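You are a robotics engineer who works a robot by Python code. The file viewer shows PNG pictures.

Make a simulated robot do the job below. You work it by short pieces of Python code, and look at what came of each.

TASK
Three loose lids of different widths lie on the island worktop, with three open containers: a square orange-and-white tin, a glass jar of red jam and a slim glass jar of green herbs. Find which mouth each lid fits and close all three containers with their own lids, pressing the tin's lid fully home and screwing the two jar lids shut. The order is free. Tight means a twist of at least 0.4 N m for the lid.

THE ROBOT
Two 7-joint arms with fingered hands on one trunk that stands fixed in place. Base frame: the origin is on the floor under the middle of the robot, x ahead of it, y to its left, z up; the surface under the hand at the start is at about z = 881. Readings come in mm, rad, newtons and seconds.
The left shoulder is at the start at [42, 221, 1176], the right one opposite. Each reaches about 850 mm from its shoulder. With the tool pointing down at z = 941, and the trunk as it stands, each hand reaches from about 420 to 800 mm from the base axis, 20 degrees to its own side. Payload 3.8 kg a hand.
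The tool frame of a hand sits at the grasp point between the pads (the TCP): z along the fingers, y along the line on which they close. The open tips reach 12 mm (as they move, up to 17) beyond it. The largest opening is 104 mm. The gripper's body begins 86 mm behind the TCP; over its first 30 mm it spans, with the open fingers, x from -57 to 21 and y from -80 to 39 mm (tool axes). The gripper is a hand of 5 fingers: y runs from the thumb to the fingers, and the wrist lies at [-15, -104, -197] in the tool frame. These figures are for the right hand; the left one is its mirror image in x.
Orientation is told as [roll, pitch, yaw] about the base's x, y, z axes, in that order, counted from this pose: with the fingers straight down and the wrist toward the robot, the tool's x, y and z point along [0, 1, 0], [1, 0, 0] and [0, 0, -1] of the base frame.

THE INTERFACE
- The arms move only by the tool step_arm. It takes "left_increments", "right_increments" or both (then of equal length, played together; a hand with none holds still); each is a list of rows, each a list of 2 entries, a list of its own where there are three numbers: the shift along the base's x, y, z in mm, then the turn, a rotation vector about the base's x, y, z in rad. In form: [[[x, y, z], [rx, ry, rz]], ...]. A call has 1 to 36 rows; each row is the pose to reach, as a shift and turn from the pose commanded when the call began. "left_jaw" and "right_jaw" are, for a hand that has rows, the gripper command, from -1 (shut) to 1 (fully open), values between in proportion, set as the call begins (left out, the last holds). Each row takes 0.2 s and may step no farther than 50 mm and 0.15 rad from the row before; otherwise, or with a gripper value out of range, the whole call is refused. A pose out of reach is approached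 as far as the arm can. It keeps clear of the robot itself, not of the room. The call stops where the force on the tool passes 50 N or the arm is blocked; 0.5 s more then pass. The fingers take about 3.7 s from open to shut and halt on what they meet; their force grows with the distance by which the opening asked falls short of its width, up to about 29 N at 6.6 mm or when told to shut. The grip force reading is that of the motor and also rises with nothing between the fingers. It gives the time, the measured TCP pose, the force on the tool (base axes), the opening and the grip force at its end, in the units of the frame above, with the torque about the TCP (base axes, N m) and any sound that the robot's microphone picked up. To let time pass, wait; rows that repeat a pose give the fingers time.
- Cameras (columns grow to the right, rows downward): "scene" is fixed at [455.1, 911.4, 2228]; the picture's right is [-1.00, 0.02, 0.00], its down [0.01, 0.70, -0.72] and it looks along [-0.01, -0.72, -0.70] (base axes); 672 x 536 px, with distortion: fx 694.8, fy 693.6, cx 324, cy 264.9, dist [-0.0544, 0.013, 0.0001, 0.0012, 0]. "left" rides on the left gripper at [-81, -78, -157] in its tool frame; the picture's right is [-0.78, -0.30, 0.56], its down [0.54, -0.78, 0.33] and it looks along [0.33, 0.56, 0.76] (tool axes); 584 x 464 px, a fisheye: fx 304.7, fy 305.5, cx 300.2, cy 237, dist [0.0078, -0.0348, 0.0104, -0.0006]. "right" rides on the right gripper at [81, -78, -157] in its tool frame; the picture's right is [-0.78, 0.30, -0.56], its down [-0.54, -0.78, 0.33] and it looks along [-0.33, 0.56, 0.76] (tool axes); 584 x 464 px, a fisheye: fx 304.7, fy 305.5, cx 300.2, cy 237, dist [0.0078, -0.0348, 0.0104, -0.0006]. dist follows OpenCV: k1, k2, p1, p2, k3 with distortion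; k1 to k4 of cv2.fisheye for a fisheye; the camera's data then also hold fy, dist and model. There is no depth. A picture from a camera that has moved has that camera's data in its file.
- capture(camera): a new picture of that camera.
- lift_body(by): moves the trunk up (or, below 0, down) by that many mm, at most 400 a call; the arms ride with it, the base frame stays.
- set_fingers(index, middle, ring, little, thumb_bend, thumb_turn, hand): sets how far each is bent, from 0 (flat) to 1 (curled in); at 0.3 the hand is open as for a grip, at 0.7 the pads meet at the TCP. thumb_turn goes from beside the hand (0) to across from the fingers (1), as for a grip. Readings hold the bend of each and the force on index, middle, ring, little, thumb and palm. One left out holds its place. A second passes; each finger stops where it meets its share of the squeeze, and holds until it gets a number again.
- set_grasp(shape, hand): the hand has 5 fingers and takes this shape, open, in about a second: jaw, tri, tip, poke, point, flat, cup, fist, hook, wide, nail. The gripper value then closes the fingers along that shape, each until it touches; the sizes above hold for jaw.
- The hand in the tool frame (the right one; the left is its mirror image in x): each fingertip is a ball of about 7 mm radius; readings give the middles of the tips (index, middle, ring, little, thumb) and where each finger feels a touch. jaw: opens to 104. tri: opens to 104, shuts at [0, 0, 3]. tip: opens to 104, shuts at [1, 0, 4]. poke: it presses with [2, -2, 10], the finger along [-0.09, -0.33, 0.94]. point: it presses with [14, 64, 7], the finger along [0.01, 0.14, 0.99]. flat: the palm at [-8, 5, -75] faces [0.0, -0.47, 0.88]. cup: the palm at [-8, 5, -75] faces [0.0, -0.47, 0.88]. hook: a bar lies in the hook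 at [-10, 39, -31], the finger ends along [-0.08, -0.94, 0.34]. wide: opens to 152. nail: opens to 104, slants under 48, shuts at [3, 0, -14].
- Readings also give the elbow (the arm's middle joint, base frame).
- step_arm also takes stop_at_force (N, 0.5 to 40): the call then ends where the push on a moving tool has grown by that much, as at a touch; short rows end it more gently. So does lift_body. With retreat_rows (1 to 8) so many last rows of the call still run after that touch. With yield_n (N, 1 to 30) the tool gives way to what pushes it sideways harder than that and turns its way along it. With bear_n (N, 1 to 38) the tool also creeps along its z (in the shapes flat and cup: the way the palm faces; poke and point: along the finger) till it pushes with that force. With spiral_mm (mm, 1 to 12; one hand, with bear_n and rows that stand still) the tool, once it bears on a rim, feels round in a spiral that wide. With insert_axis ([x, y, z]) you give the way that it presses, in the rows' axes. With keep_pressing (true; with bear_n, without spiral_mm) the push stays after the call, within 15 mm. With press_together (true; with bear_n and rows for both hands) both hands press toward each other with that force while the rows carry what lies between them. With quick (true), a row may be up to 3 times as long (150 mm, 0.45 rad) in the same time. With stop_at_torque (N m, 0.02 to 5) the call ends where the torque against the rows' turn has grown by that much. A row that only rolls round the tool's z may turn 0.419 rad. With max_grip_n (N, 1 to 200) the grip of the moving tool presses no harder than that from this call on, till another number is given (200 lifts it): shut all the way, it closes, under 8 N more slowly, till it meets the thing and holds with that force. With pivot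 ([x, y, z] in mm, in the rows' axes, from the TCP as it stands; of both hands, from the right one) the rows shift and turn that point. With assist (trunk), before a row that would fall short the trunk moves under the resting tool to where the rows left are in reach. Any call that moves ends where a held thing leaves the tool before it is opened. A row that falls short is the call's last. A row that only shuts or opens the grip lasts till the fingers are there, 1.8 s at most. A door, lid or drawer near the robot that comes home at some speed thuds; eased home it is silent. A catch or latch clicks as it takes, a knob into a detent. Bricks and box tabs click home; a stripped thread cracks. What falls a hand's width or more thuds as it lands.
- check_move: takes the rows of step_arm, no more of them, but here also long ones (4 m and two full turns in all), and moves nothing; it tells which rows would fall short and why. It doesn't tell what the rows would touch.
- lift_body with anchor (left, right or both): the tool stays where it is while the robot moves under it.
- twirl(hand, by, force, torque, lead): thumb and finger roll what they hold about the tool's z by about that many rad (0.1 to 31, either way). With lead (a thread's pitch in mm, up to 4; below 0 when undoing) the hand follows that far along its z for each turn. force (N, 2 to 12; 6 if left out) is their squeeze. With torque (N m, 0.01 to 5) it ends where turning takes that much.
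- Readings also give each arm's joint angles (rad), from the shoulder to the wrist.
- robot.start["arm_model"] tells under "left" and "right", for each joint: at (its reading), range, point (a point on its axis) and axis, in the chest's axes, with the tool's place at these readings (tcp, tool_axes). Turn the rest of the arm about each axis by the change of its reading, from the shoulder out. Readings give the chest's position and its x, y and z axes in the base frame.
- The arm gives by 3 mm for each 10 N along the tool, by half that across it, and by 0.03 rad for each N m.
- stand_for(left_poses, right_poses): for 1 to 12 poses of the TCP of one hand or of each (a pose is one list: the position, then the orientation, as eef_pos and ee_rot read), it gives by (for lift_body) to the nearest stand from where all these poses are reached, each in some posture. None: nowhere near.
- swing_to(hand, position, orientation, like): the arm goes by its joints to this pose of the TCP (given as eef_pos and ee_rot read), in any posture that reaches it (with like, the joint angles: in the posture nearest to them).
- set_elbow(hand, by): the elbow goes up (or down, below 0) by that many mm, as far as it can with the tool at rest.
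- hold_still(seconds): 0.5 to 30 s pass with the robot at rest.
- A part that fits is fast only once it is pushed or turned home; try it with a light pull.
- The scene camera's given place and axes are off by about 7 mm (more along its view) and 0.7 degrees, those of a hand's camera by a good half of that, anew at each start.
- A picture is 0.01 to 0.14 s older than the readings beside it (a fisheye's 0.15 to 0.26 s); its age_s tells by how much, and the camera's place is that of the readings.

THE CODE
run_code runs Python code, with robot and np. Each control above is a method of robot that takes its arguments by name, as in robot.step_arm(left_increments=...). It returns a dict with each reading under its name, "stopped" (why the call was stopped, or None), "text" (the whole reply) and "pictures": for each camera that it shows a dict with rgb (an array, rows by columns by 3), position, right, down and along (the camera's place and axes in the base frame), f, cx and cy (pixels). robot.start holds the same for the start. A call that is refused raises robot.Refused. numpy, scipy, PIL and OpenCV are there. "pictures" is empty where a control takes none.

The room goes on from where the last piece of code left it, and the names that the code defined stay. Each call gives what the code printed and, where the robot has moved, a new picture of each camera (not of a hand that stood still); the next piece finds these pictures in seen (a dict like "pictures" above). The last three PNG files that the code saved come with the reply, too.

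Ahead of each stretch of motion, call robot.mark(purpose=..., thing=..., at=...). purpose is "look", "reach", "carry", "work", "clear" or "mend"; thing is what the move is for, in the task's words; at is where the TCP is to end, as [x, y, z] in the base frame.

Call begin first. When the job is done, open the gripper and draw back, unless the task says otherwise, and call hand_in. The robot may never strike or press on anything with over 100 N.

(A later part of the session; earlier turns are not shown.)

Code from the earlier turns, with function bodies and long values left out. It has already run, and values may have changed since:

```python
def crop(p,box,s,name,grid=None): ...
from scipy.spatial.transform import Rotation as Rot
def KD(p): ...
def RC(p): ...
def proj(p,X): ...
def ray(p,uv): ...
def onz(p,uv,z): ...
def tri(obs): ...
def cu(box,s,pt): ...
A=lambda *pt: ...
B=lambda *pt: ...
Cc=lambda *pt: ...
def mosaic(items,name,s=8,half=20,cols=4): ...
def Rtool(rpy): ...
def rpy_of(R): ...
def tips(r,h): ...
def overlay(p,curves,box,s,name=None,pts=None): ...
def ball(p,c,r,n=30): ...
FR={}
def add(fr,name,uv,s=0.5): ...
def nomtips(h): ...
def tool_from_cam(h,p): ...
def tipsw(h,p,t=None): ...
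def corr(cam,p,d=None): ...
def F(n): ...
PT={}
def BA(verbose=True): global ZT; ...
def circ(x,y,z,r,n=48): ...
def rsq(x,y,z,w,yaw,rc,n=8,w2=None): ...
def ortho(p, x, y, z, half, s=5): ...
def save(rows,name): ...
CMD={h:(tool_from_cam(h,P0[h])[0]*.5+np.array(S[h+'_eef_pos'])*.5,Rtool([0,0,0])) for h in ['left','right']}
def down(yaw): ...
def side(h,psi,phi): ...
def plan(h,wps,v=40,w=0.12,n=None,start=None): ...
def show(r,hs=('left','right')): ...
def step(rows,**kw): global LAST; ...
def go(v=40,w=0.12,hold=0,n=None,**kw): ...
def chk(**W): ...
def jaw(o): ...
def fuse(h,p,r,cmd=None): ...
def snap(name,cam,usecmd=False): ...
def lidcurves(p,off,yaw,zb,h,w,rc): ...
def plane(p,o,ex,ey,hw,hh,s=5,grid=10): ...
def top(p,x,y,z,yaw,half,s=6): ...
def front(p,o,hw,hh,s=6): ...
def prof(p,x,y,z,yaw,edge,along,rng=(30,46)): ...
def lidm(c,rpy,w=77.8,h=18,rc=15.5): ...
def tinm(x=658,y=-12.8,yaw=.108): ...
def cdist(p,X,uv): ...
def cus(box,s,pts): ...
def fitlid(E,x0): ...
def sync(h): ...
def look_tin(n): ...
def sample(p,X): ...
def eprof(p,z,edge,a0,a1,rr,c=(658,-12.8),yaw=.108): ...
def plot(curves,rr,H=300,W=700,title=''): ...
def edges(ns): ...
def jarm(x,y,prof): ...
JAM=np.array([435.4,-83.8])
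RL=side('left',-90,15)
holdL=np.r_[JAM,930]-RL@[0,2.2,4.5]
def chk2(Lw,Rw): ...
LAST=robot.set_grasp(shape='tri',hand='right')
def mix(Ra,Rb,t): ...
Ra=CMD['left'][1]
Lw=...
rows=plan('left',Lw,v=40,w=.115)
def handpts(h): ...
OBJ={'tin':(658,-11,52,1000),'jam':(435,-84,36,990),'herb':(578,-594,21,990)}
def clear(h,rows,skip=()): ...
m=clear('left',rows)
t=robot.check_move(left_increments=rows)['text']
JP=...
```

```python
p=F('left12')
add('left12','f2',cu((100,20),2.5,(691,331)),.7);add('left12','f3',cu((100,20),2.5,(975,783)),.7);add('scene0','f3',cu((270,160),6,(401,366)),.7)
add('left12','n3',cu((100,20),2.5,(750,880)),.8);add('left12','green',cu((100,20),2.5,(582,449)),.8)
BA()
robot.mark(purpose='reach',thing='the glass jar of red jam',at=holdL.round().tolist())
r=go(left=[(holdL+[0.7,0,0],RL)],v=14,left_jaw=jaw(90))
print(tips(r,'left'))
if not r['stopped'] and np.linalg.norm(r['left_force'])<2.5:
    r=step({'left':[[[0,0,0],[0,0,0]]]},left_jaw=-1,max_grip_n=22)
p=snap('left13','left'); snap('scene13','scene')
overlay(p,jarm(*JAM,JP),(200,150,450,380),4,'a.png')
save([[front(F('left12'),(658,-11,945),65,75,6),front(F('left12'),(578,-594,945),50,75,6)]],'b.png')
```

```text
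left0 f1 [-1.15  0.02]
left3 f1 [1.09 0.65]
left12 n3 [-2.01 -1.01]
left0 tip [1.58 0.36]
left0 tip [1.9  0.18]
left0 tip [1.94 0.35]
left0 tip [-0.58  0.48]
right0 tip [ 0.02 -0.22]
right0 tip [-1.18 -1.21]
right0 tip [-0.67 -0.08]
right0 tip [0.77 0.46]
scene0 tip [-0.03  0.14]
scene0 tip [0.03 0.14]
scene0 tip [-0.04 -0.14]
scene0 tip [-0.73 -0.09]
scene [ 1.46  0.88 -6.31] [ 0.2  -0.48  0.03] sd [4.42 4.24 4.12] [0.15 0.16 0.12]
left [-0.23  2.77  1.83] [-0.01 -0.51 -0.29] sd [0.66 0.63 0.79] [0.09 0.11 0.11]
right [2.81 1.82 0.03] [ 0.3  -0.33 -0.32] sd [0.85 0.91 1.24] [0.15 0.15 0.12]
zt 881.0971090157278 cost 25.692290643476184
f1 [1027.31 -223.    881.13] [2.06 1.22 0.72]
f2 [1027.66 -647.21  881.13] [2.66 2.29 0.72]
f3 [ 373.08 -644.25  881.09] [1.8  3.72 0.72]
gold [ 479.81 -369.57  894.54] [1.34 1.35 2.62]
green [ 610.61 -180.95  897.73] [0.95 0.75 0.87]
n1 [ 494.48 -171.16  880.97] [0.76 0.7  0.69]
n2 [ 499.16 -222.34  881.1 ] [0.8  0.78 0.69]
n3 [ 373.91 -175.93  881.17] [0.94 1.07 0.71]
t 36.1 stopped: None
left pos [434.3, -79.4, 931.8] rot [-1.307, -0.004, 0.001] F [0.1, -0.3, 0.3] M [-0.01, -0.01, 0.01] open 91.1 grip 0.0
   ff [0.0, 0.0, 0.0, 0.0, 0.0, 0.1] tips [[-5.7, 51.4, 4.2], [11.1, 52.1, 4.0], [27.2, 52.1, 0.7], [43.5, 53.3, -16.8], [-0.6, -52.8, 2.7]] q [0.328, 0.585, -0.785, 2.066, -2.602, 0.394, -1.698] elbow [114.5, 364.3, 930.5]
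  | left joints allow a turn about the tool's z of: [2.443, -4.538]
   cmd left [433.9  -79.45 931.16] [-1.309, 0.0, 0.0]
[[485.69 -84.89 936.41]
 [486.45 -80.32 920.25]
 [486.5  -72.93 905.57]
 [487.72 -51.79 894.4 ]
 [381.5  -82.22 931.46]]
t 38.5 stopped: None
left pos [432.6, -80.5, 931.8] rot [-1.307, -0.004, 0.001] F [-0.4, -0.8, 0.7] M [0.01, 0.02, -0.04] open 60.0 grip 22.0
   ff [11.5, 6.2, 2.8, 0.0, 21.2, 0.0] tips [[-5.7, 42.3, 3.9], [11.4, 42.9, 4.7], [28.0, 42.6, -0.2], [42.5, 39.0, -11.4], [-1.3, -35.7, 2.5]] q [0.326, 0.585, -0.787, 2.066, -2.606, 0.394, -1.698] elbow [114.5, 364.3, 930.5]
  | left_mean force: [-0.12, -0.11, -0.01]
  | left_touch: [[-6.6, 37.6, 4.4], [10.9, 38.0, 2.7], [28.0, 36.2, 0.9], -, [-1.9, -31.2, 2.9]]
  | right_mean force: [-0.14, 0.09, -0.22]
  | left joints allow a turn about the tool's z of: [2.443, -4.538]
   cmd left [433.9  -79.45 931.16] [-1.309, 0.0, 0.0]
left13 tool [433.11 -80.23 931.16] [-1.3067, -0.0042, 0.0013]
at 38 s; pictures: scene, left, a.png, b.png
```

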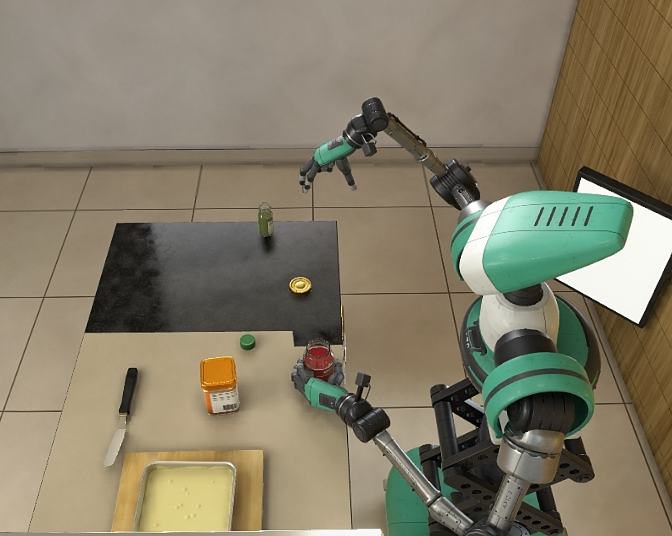

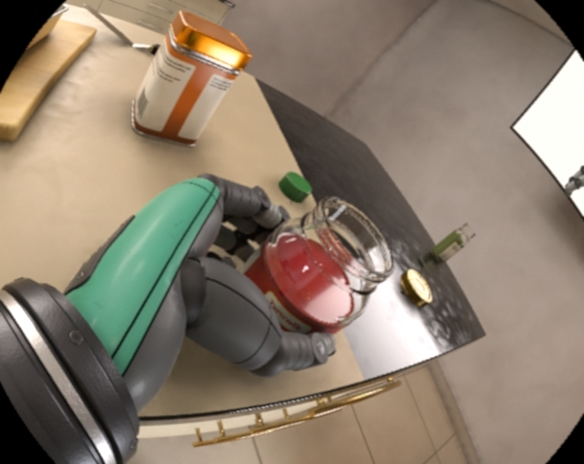

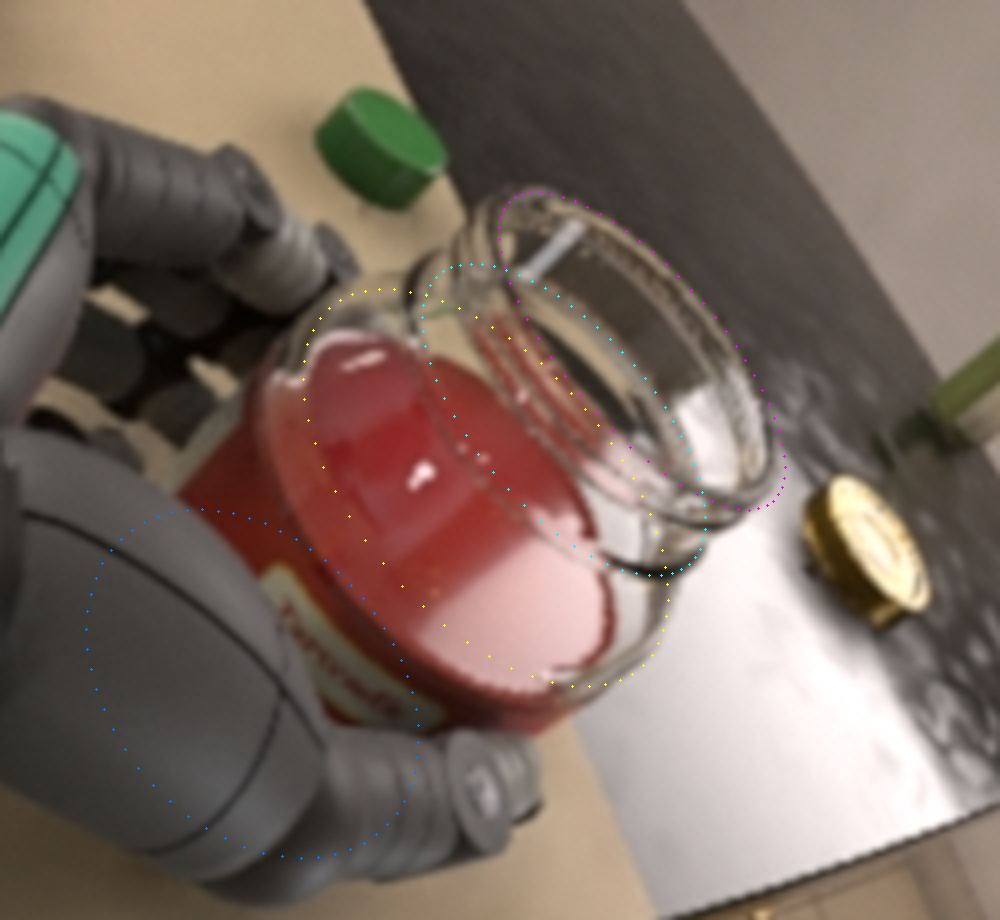

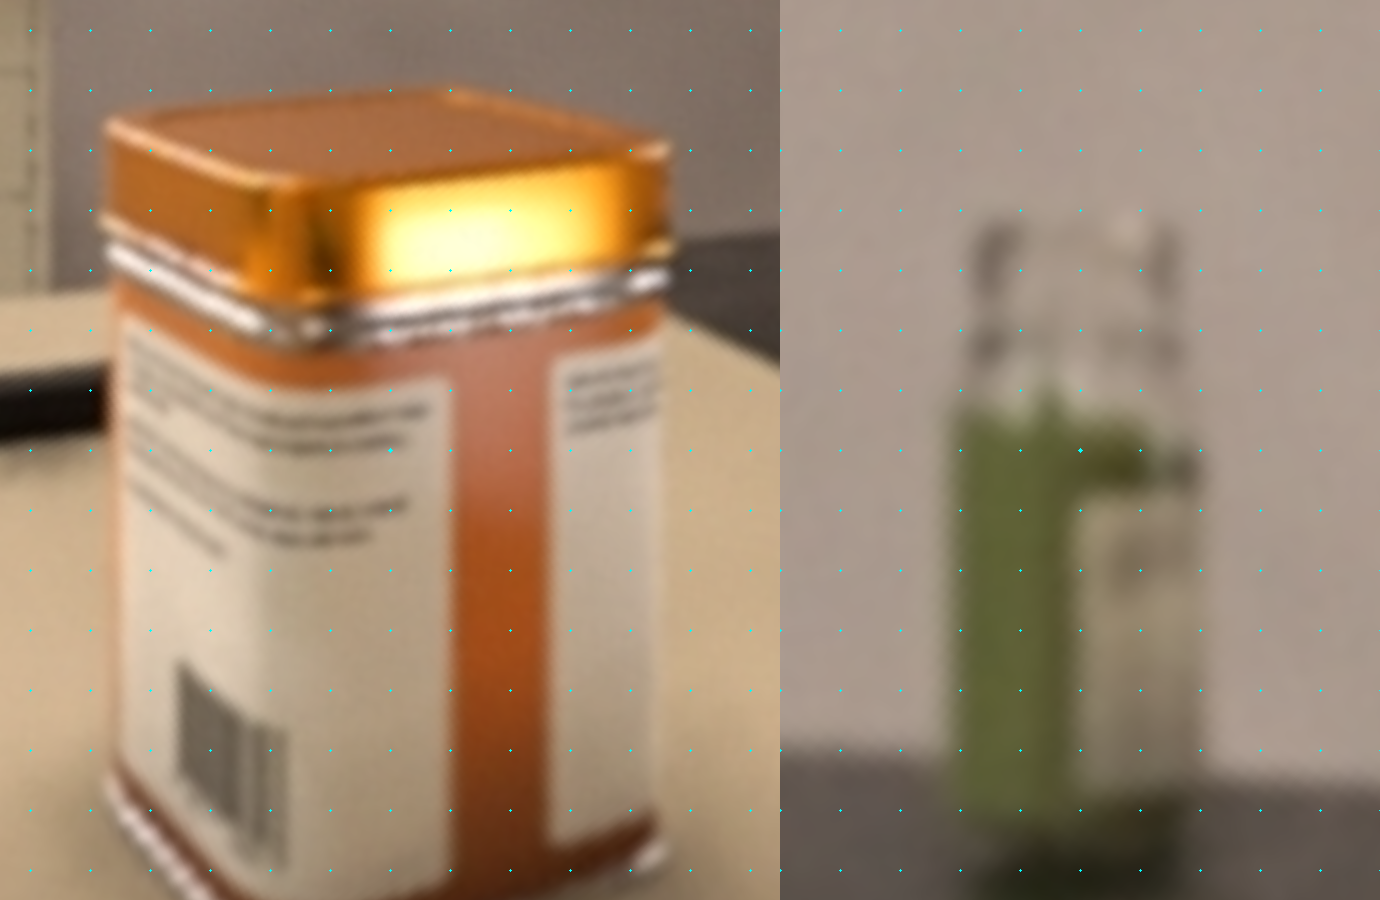

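```python
G=PT['gold'].copy(); YG=1.4
gp=np.r_[G[:2],895]-down(YG)@[0,2.5,0]
robot.mark(purpose='reach',thing="the jam jar's gold lid",at=gp.round().tolist())
r=go(right=[((gp[0]-8,gp[1]-8,990),down(YG*.85)),((gp[0],gp[1],922),down(YG))],v=35,right_jaw=jaw(80))
p=snap('right14','right',True); snap('scene14','scene'); snap('left14','left')
save([[top(p,G[0],G[1],895,0,45,6),top(F('right0'),G[0],G[1],895,0,45,6)],[front(F('left14'),(G[0],G[1],900),70,45,6),front(p,(436,-84,940),50,65,5)]],'a.png')
mosaic([(p,proj(p,PT[n])[0]) for n in ['n1','n2','n3','f1','f2','green']],'b.png',s=8,half=24,cols=3)
```

```text
t 42.0 stopped: None
right pos [477.1, -371.3, 921.1] rot [0.005, -0.001, 1.403] F [0.7, 0.3, 0.5] M [0.0, 0.0, -0.02] open 81.1 grip 0.1
   ff [0.0, 0.0, 0.1, 0.1, 0.1, 0.0] tips [[8.7, 47.4, 3.9], [-7.5, 46.5, 4.7], [-25.4, -7.1, -56.2], [-36.2, -7.5, -62.3], [-0.3, -47.0, 2.9]] q [0.663, 0.991, -0.265, 1.435, 1.658, -1.662, -1.258] elbow [153.6, -461.4, 1048.8]
  | left_touch: [[-6.4, 37.6, 3.9], [10.6, 38.1, 3.6], [26.5, 37.4, 1.3], -, [0.5, -32.0, 3.5]]
  | right joints allow a turn about the tool's z of: [2.618, -1.92]
   cmd right [ 479.39 -372.03  922.  ] [0.0, 0.0, 1.4]
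right14 tool [ 477.65 -371.3   921.3 ] [0.0029, -0.0012, 1.4021]
left14 tool [433.21 -80.35 931.18] [-1.3056, -0.0029, 0.0015]
at 42 s; pictures: scene, right, a.png, b.png
```

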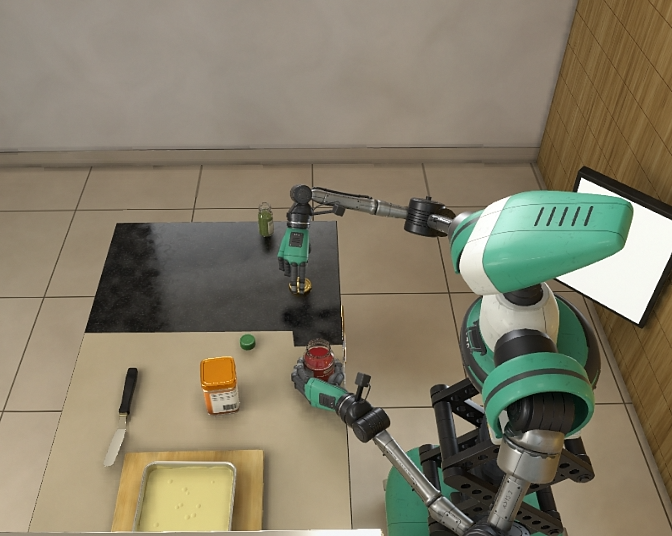

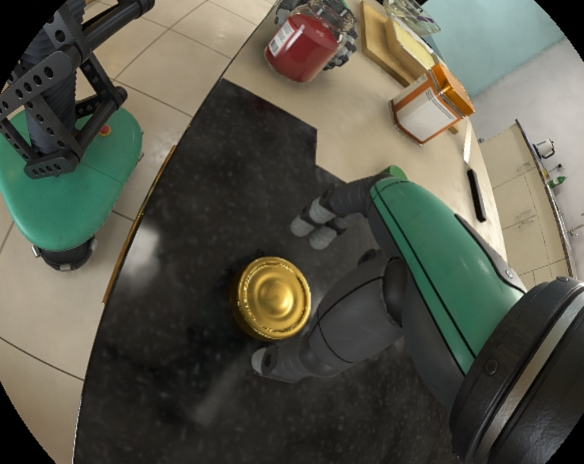

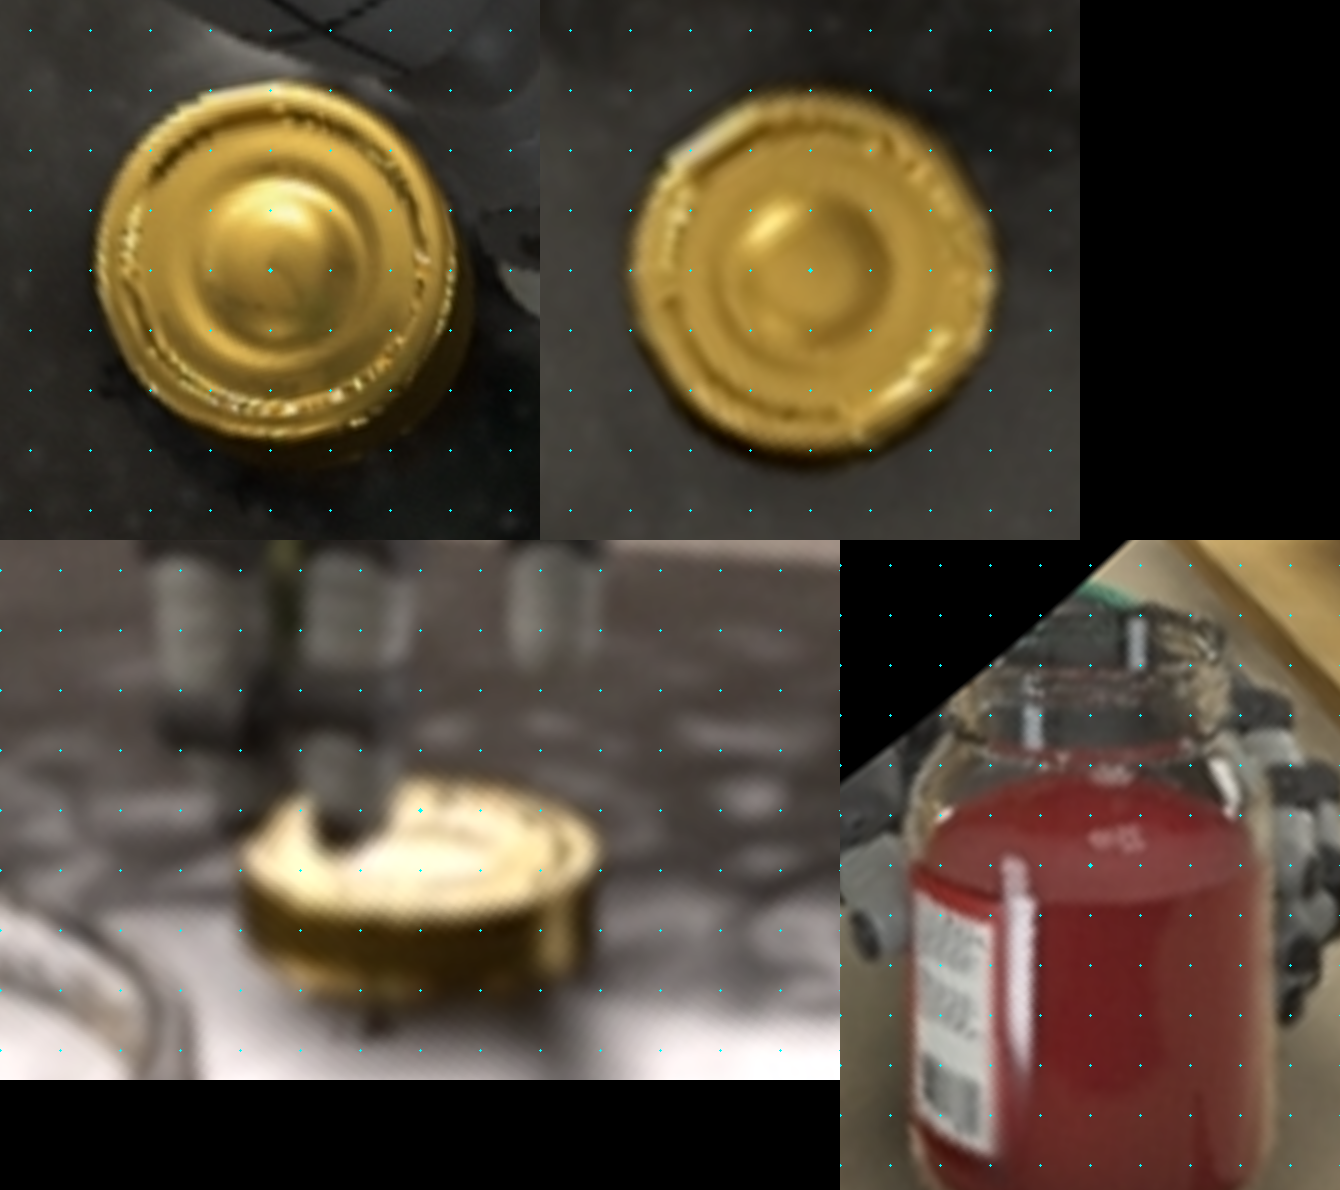

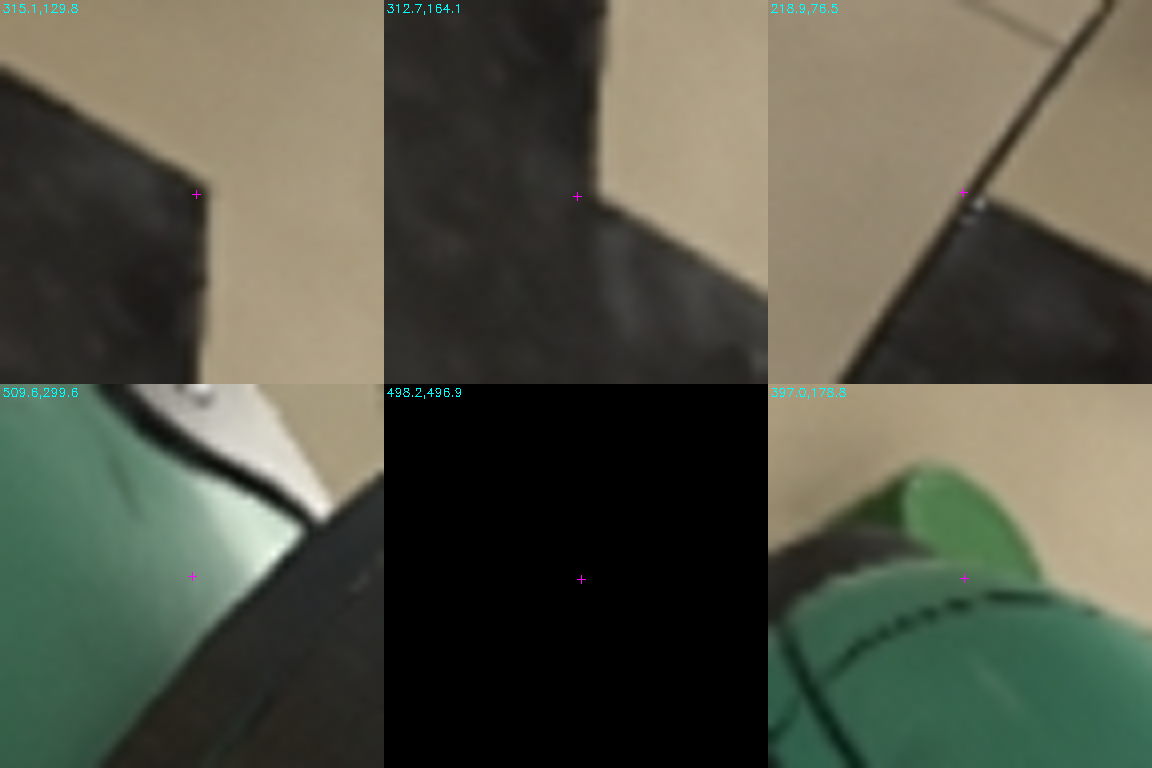

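```python
uvg=proj(F('right14'),[G[0]+1.5,G[1]-1.3,895])[0]
snap('right14','right')
add('right14','gold',uvg,.8);add('right14','n1',(317.0,128.7));add('right14','n2',(315.1,164.2));add('right14','n3',(221.6,77.0),.8)
d=np.r_[G[:2],0]-RC(F('left14'))[1]; d[2]=0; d/=np.linalg.norm(d)
add('left14','gold',proj(F('left14'),np.r_[G[:2],900-6.2]+np.array([d[1],-d[0],0])*.2)[0],.7)
BA()
G=PT['gold'].copy()
def setcmd(h,f): CMD[h]=tuple(FR[f][1]['tool'])
setcmd('right','right14')
gp=np.r_[G[:2],894.5]-down(YG)@[0.3,2.5,0]; print(gp)
robot.mark(purpose='reach',thing="the jam jar's gold lid",at=gp.round().tolist())
r=go(right=[(gp+[0,0,12],down(YG)),(gp,down(YG))],v=7,stop_at_force=5)
print(tips(r,'right'))
if not r['stopped']:
    r=step({'right':[[[0,0,0],[0,0,0]]]},right_jaw=-1)
p=snap('right15','right'); snap('left15','left')
save([[top(p,G[0],G[1],894.5,YG,45,6),top(F('right14'),G[0],G[1],894.5,YG,45,6)],[front(F('left15'),(G[0],G[1],900),70,45,6)]],'a.png')
```

```text
right14 tool [ 476.78 -370.94  920.96] [0.0043, -0.0018, 1.4032]
left0 f1 [-1.17  0.06]
left3 n1 [-0.39  1.12]
left3 f1 [1.11 0.68]
left12 n3 [-1.82 -1.55]
right14 n1 [-0.13  0.85]
left0 tip [2.06 0.48]
left0 tip [2.35 0.31]
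left0 tip [2.34 0.49]
left0 tip [0.1  0.82]
right0 tip [ 0.79 -0.5 ]
right0 tip [-0.34 -1.44]
right0 tip [ 0.26 -0.3 ]
right0 tip [1.52 1.01]
scene0 tip [-0.    0.03]
scene0 tip [0.09 0.02]
scene0 tip [ 0.05 -0.14]
scene0 tip [-0.67 -0.06]
scene [ 1.21  0.11 -5.54] [ 0.23 -0.48  0.02] sd [4.13 4.19 3.93] [0.15 0.14 0.12]
left [-0.61  2.68  2.09] [-0.02 -0.52 -0.28] sd [0.65 0.62 0.75] [0.09 0.11 0.1 ]
right [2.58 2.25 1.01] [ 0.23 -0.24 -0.39] sd [0.76 0.85 1.1 ] [0.13 0.13 0.11]
zt 881.5549700257792 cost 30.4507693835216
f1 [1026.99 -222.53  881.59] [1.74 1.18 0.66]
f2 [1026.81 -645.78  881.57] [2.16 2.01 0.67]
f3 [ 373.32 -642.85  881.54] [1.65 3.61 0.67]
gold [ 480.39 -369.97  893.42] [0.71 0.66 1.05]
green [ 610.89 -180.64  897.8 ] [0.85 0.73 0.86]
n1 [ 494.53 -170.58  881.56] [0.59 0.65 0.63]
n2 [ 499.4  -221.89  881.52] [0.57 0.64 0.61]
n3 [ 374.66 -175.48  881.6 ] [0.74 0.93 0.64]
[ 480.26 -372.49  894.5 ]
t 43.7 stopped: None
right pos [481.3, -372.5, 893.5] rot [-0.004, 0.006, 1.402] F [0.6, 0.0, -0.4] M [-0.02, -0.04, -0.02] open 81.1 grip 0.2
   ff [0.0, 0.0, 0.0, 0.0, 0.1, 0.1] tips [[8.7, 47.4, 3.9], [-7.5, 46.5, 4.7], [-25.4, -7.1, -56.2], [-36.2, -7.5, -62.3], [-0.3, -47.0, 2.9]] q [0.635, 0.97, -0.279, 1.403, 1.628, -1.62, -1.307] elbow [152.0, -455.6, 1041.0]
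  | left_touch: [[-6.0, 38.3, 3.6], [11.0, 37.8, 3.0], [26.9, 37.8, 2.3], -, [0.6, -31.9, 3.2]]
  | right joints allow a turn about the tool's z of: [3.84, -1.92]
   cmd right [ 480.26 -372.49  894.5 ] [0.0, 0.0, 1.4]
[[ 480.7  -324.34  889.28]
 [ 496.52 -327.95  888.55]
 [ 504.98 -383.4   949.84]
 [ 515.54 -385.56  955.99]
 [ 473.71 -418.9   890.88]]
t 45.9 stopped: None
right pos [481.3, -372.4, 893.4] rot [-0.004, 0.006, 1.402] F [-0.2, 1.1, 0.7] M [0.0, 0.03, -0.01] open 45.8 grip 29.3
   ff [13.7, 13.9, 0.1, 0.0, 28.8, 0.0] tips [[10.1, 32.2, 3.7], [-9.0, 31.2, 4.5], [-24.8, -7.0, -61.3], [-36.1, -6.2, -66.9], [0.2, -35.4, 3.0]] q [0.635, 0.97, -0.278, 1.403, 1.628, -1.62, -1.307] elbow [152.1, -457.9, 1041.9]
  | left_mean force: [-0.51, -0.75, -0.11]
  | left_touch: [[-6.2, 37.8, 3.7], [11.3, 38.4, 2.9], [27.0, 37.5, 2.6], -, [0.1, -31.7, 3.1]]
  | right_mean force: [0.07, 0.2, 0.01]
  | right_touch: [[8.5, 28.6, 4.1], [-7.2, 27.1, 3.8], -, -, [-1.1, -31.4, 3.4]]
  | right joints allow a turn about the tool's z of: [3.84, -1.92]
   cmd right [ 480.26 -372.49  894.5 ] [0.0, 0.0, 1.4]
right15 tool [ 480.93 -372.76  893.72] [-0.0043, 0.0058, 1.4024]
left15 tool [433.29 -80.21 931.17] [-1.3071, -0.0038, 0.0024]
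at 46 s; pictures: scene, right, a.png
```

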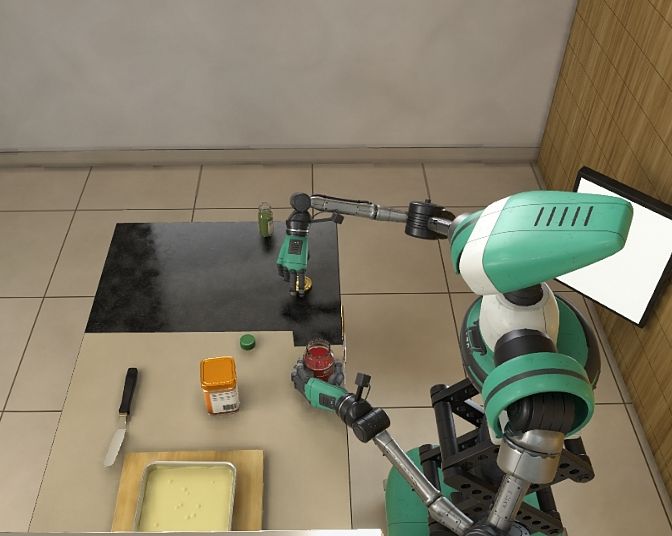

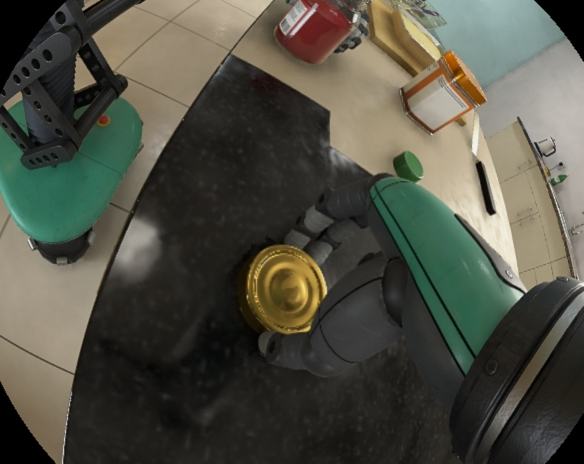

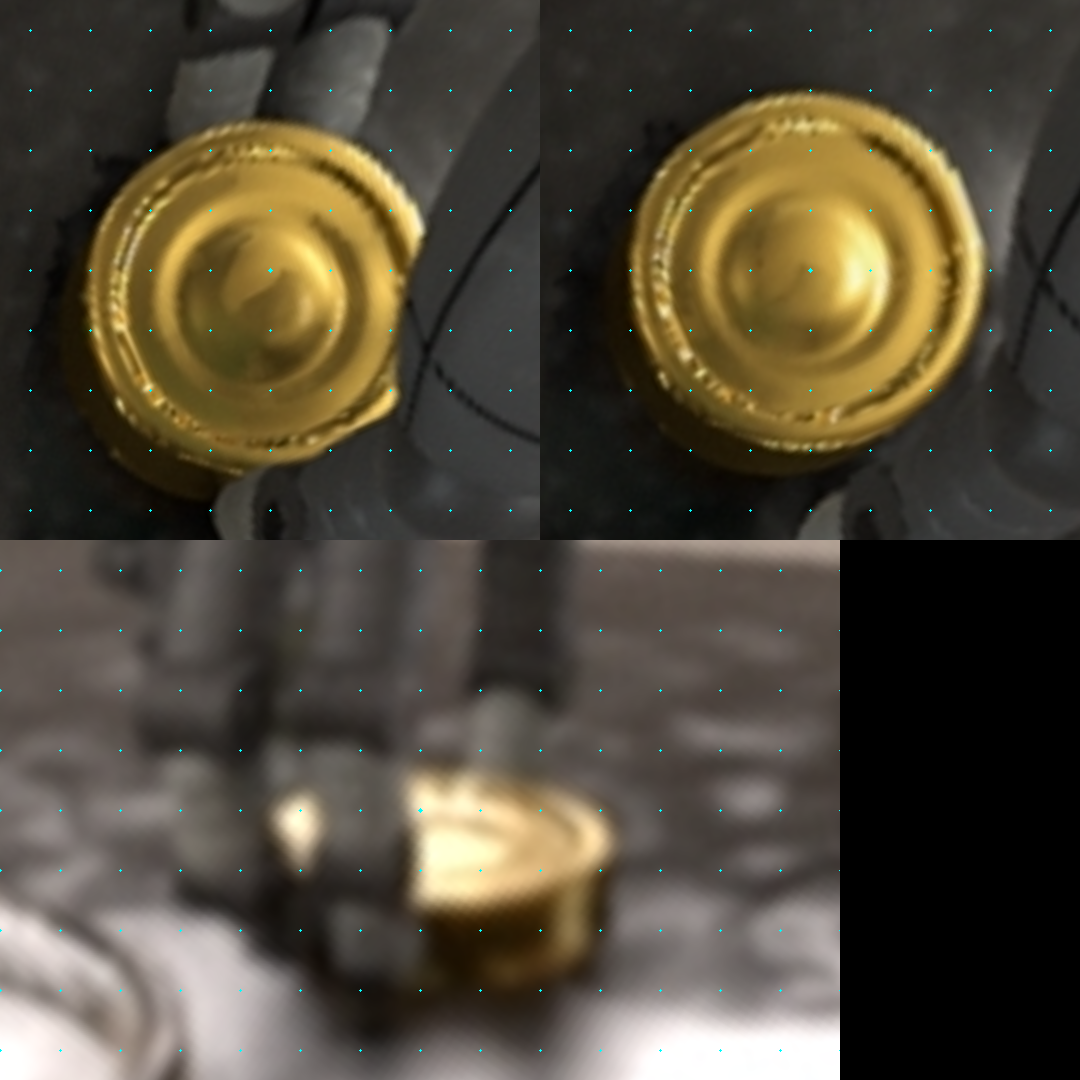

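```python
OFFG=np.array([2.3,-1.2,0]); YJ=2.9
J=np.array([436.6,-83.6])
tp=np.r_[J,1010]-down(YJ)@OFFG
Rw=[((gp[0],gp[1]+2,935),down(YG+.05)),((462,-270,1020),down(2.0)),((440,-120,1032),down(YJ-.12)),(tp,down(YJ))]
rows=plan('right',Rw,v=36,w=.12); print(len(rows)); clear('right',rows)
t=robot.check_move(right_increments=rows)['text']; print(t)
if t.startswith('every'):
    robot.mark(purpose='carry',thing="the jam jar's gold lid",at=[round(tp[0]),round(tp[1]),992])
    r=step({'right':rows})
    p=snap('right16','right'); q=snap('left16','left'); snap('scene16','scene')
    zt=p['tool'][0][2]+0.7
    save([[top(p,*J,zt,0,45,6),top(p,*J,984,0,45,6)],[front(q,(*J,990),45,45,8),top(F('left14'),*J,984,0,45,6)]],'a.png')
```

```text
17
{'tin': 117, 'jam': 16, 'herb': 111, 'table': 12}
every row is in reach
right fingertips at the last pose, as now bent (base frame): [[403.0, -83.0, 1006.0], [409.0, -65.0, 1006.0], [449.0, -59.0, 1071.0], [452.0, -48.0, 1076.0], [472.0, -90.0, 1007.0]]
t 49.8 stopped: None
right pos [437.0, -81.7, 1011.6] rot [0.002, 0.001, 2.896] F [0.2, -0.3, -0.3] M [0.01, 0.04, 0.03] open 45.7 grip 28.9
   ff [15.0, 14.9, 0.1, 0.1, 28.8, 0.1] tips [[7.9, 32.0, 4.6], [-9.8, 29.9, 4.5], [-25.6, -4.7, -64.7], [-37.2, -5.8, -70.0], [3.1, -36.9, 3.0]] q [1.71, 0.48, -1.517, 1.377, 2.194, -1.881, -1.878] elbow [313.1, -329.9, 1184.3]
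  | left_touch: [[-5.7, 37.5, 4.0], [10.5, 38.7, 2.0], [27.3, 37.4, 1.9], -, [0.0, -32.2, 2.6]]
  | right_touch: [[6.0, 28.1, 4.3], [-7.8, 26.9, 4.4], -, -, [2.2, -32.1, 2.9]]
  | right joints allow a turn about the tool's z of: [5.061, -1.222]
   cmd right [ 435.99  -81.08 1010.  ] [0.0, 0.0, 2.9]
right16 tool [ 436.94  -82.81 1011.21] [0.0019, 0.002, 2.8957]
left16 tool [433.38 -80.22 931.07] [-1.3072, -0.0038, 0.0023]
at 50 s; pictures: scene, right, a.png
```

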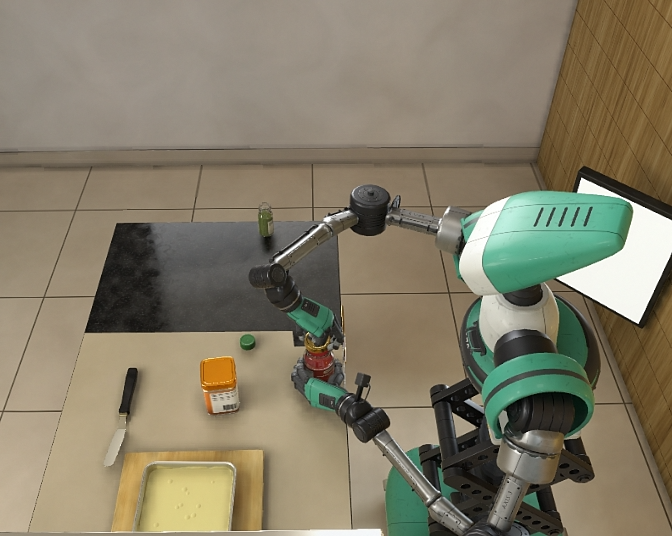

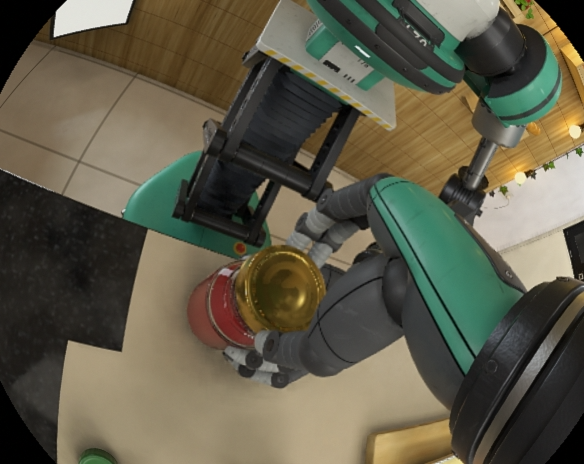

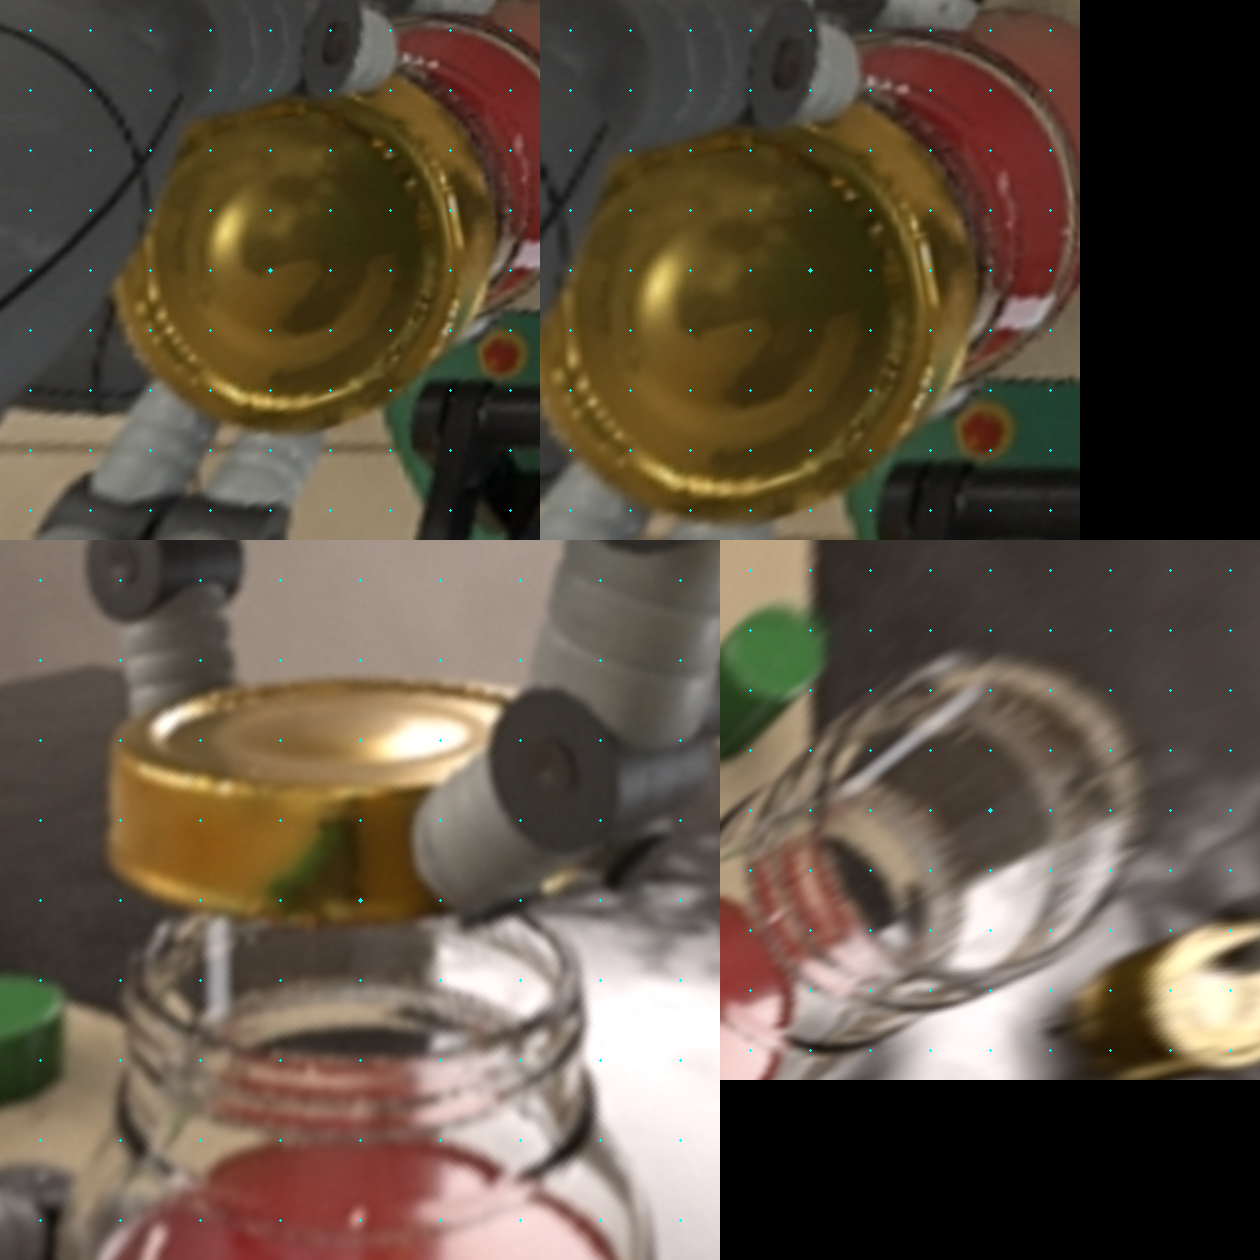

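```python
p=F('right16');q=F('left16')
mosaic([(p,proj(p,PT[n])[0]) for n in ['n1','n2','n3']]+[(F('right15'),proj(F('right15'),PT[n])[0]) for n in ['n1','n2','n3','green']],'a.png',s=8,half=20,cols=4)
crop(p,(180,235,335,365),8,'b.png',10)
save([[front(q,(*J,985),45,45,8),front(F('left14'),(*J,985),45,45,8)],[top(F('scene16'),*J,1011.5,0,45,5),top(F('scene14'),*J,984,0,45,5),top(F('scene12'),*J,984,0,45,5)]],'c.png')
```

```text
at 50 s; pictures: a.png, b.png, c.png
```

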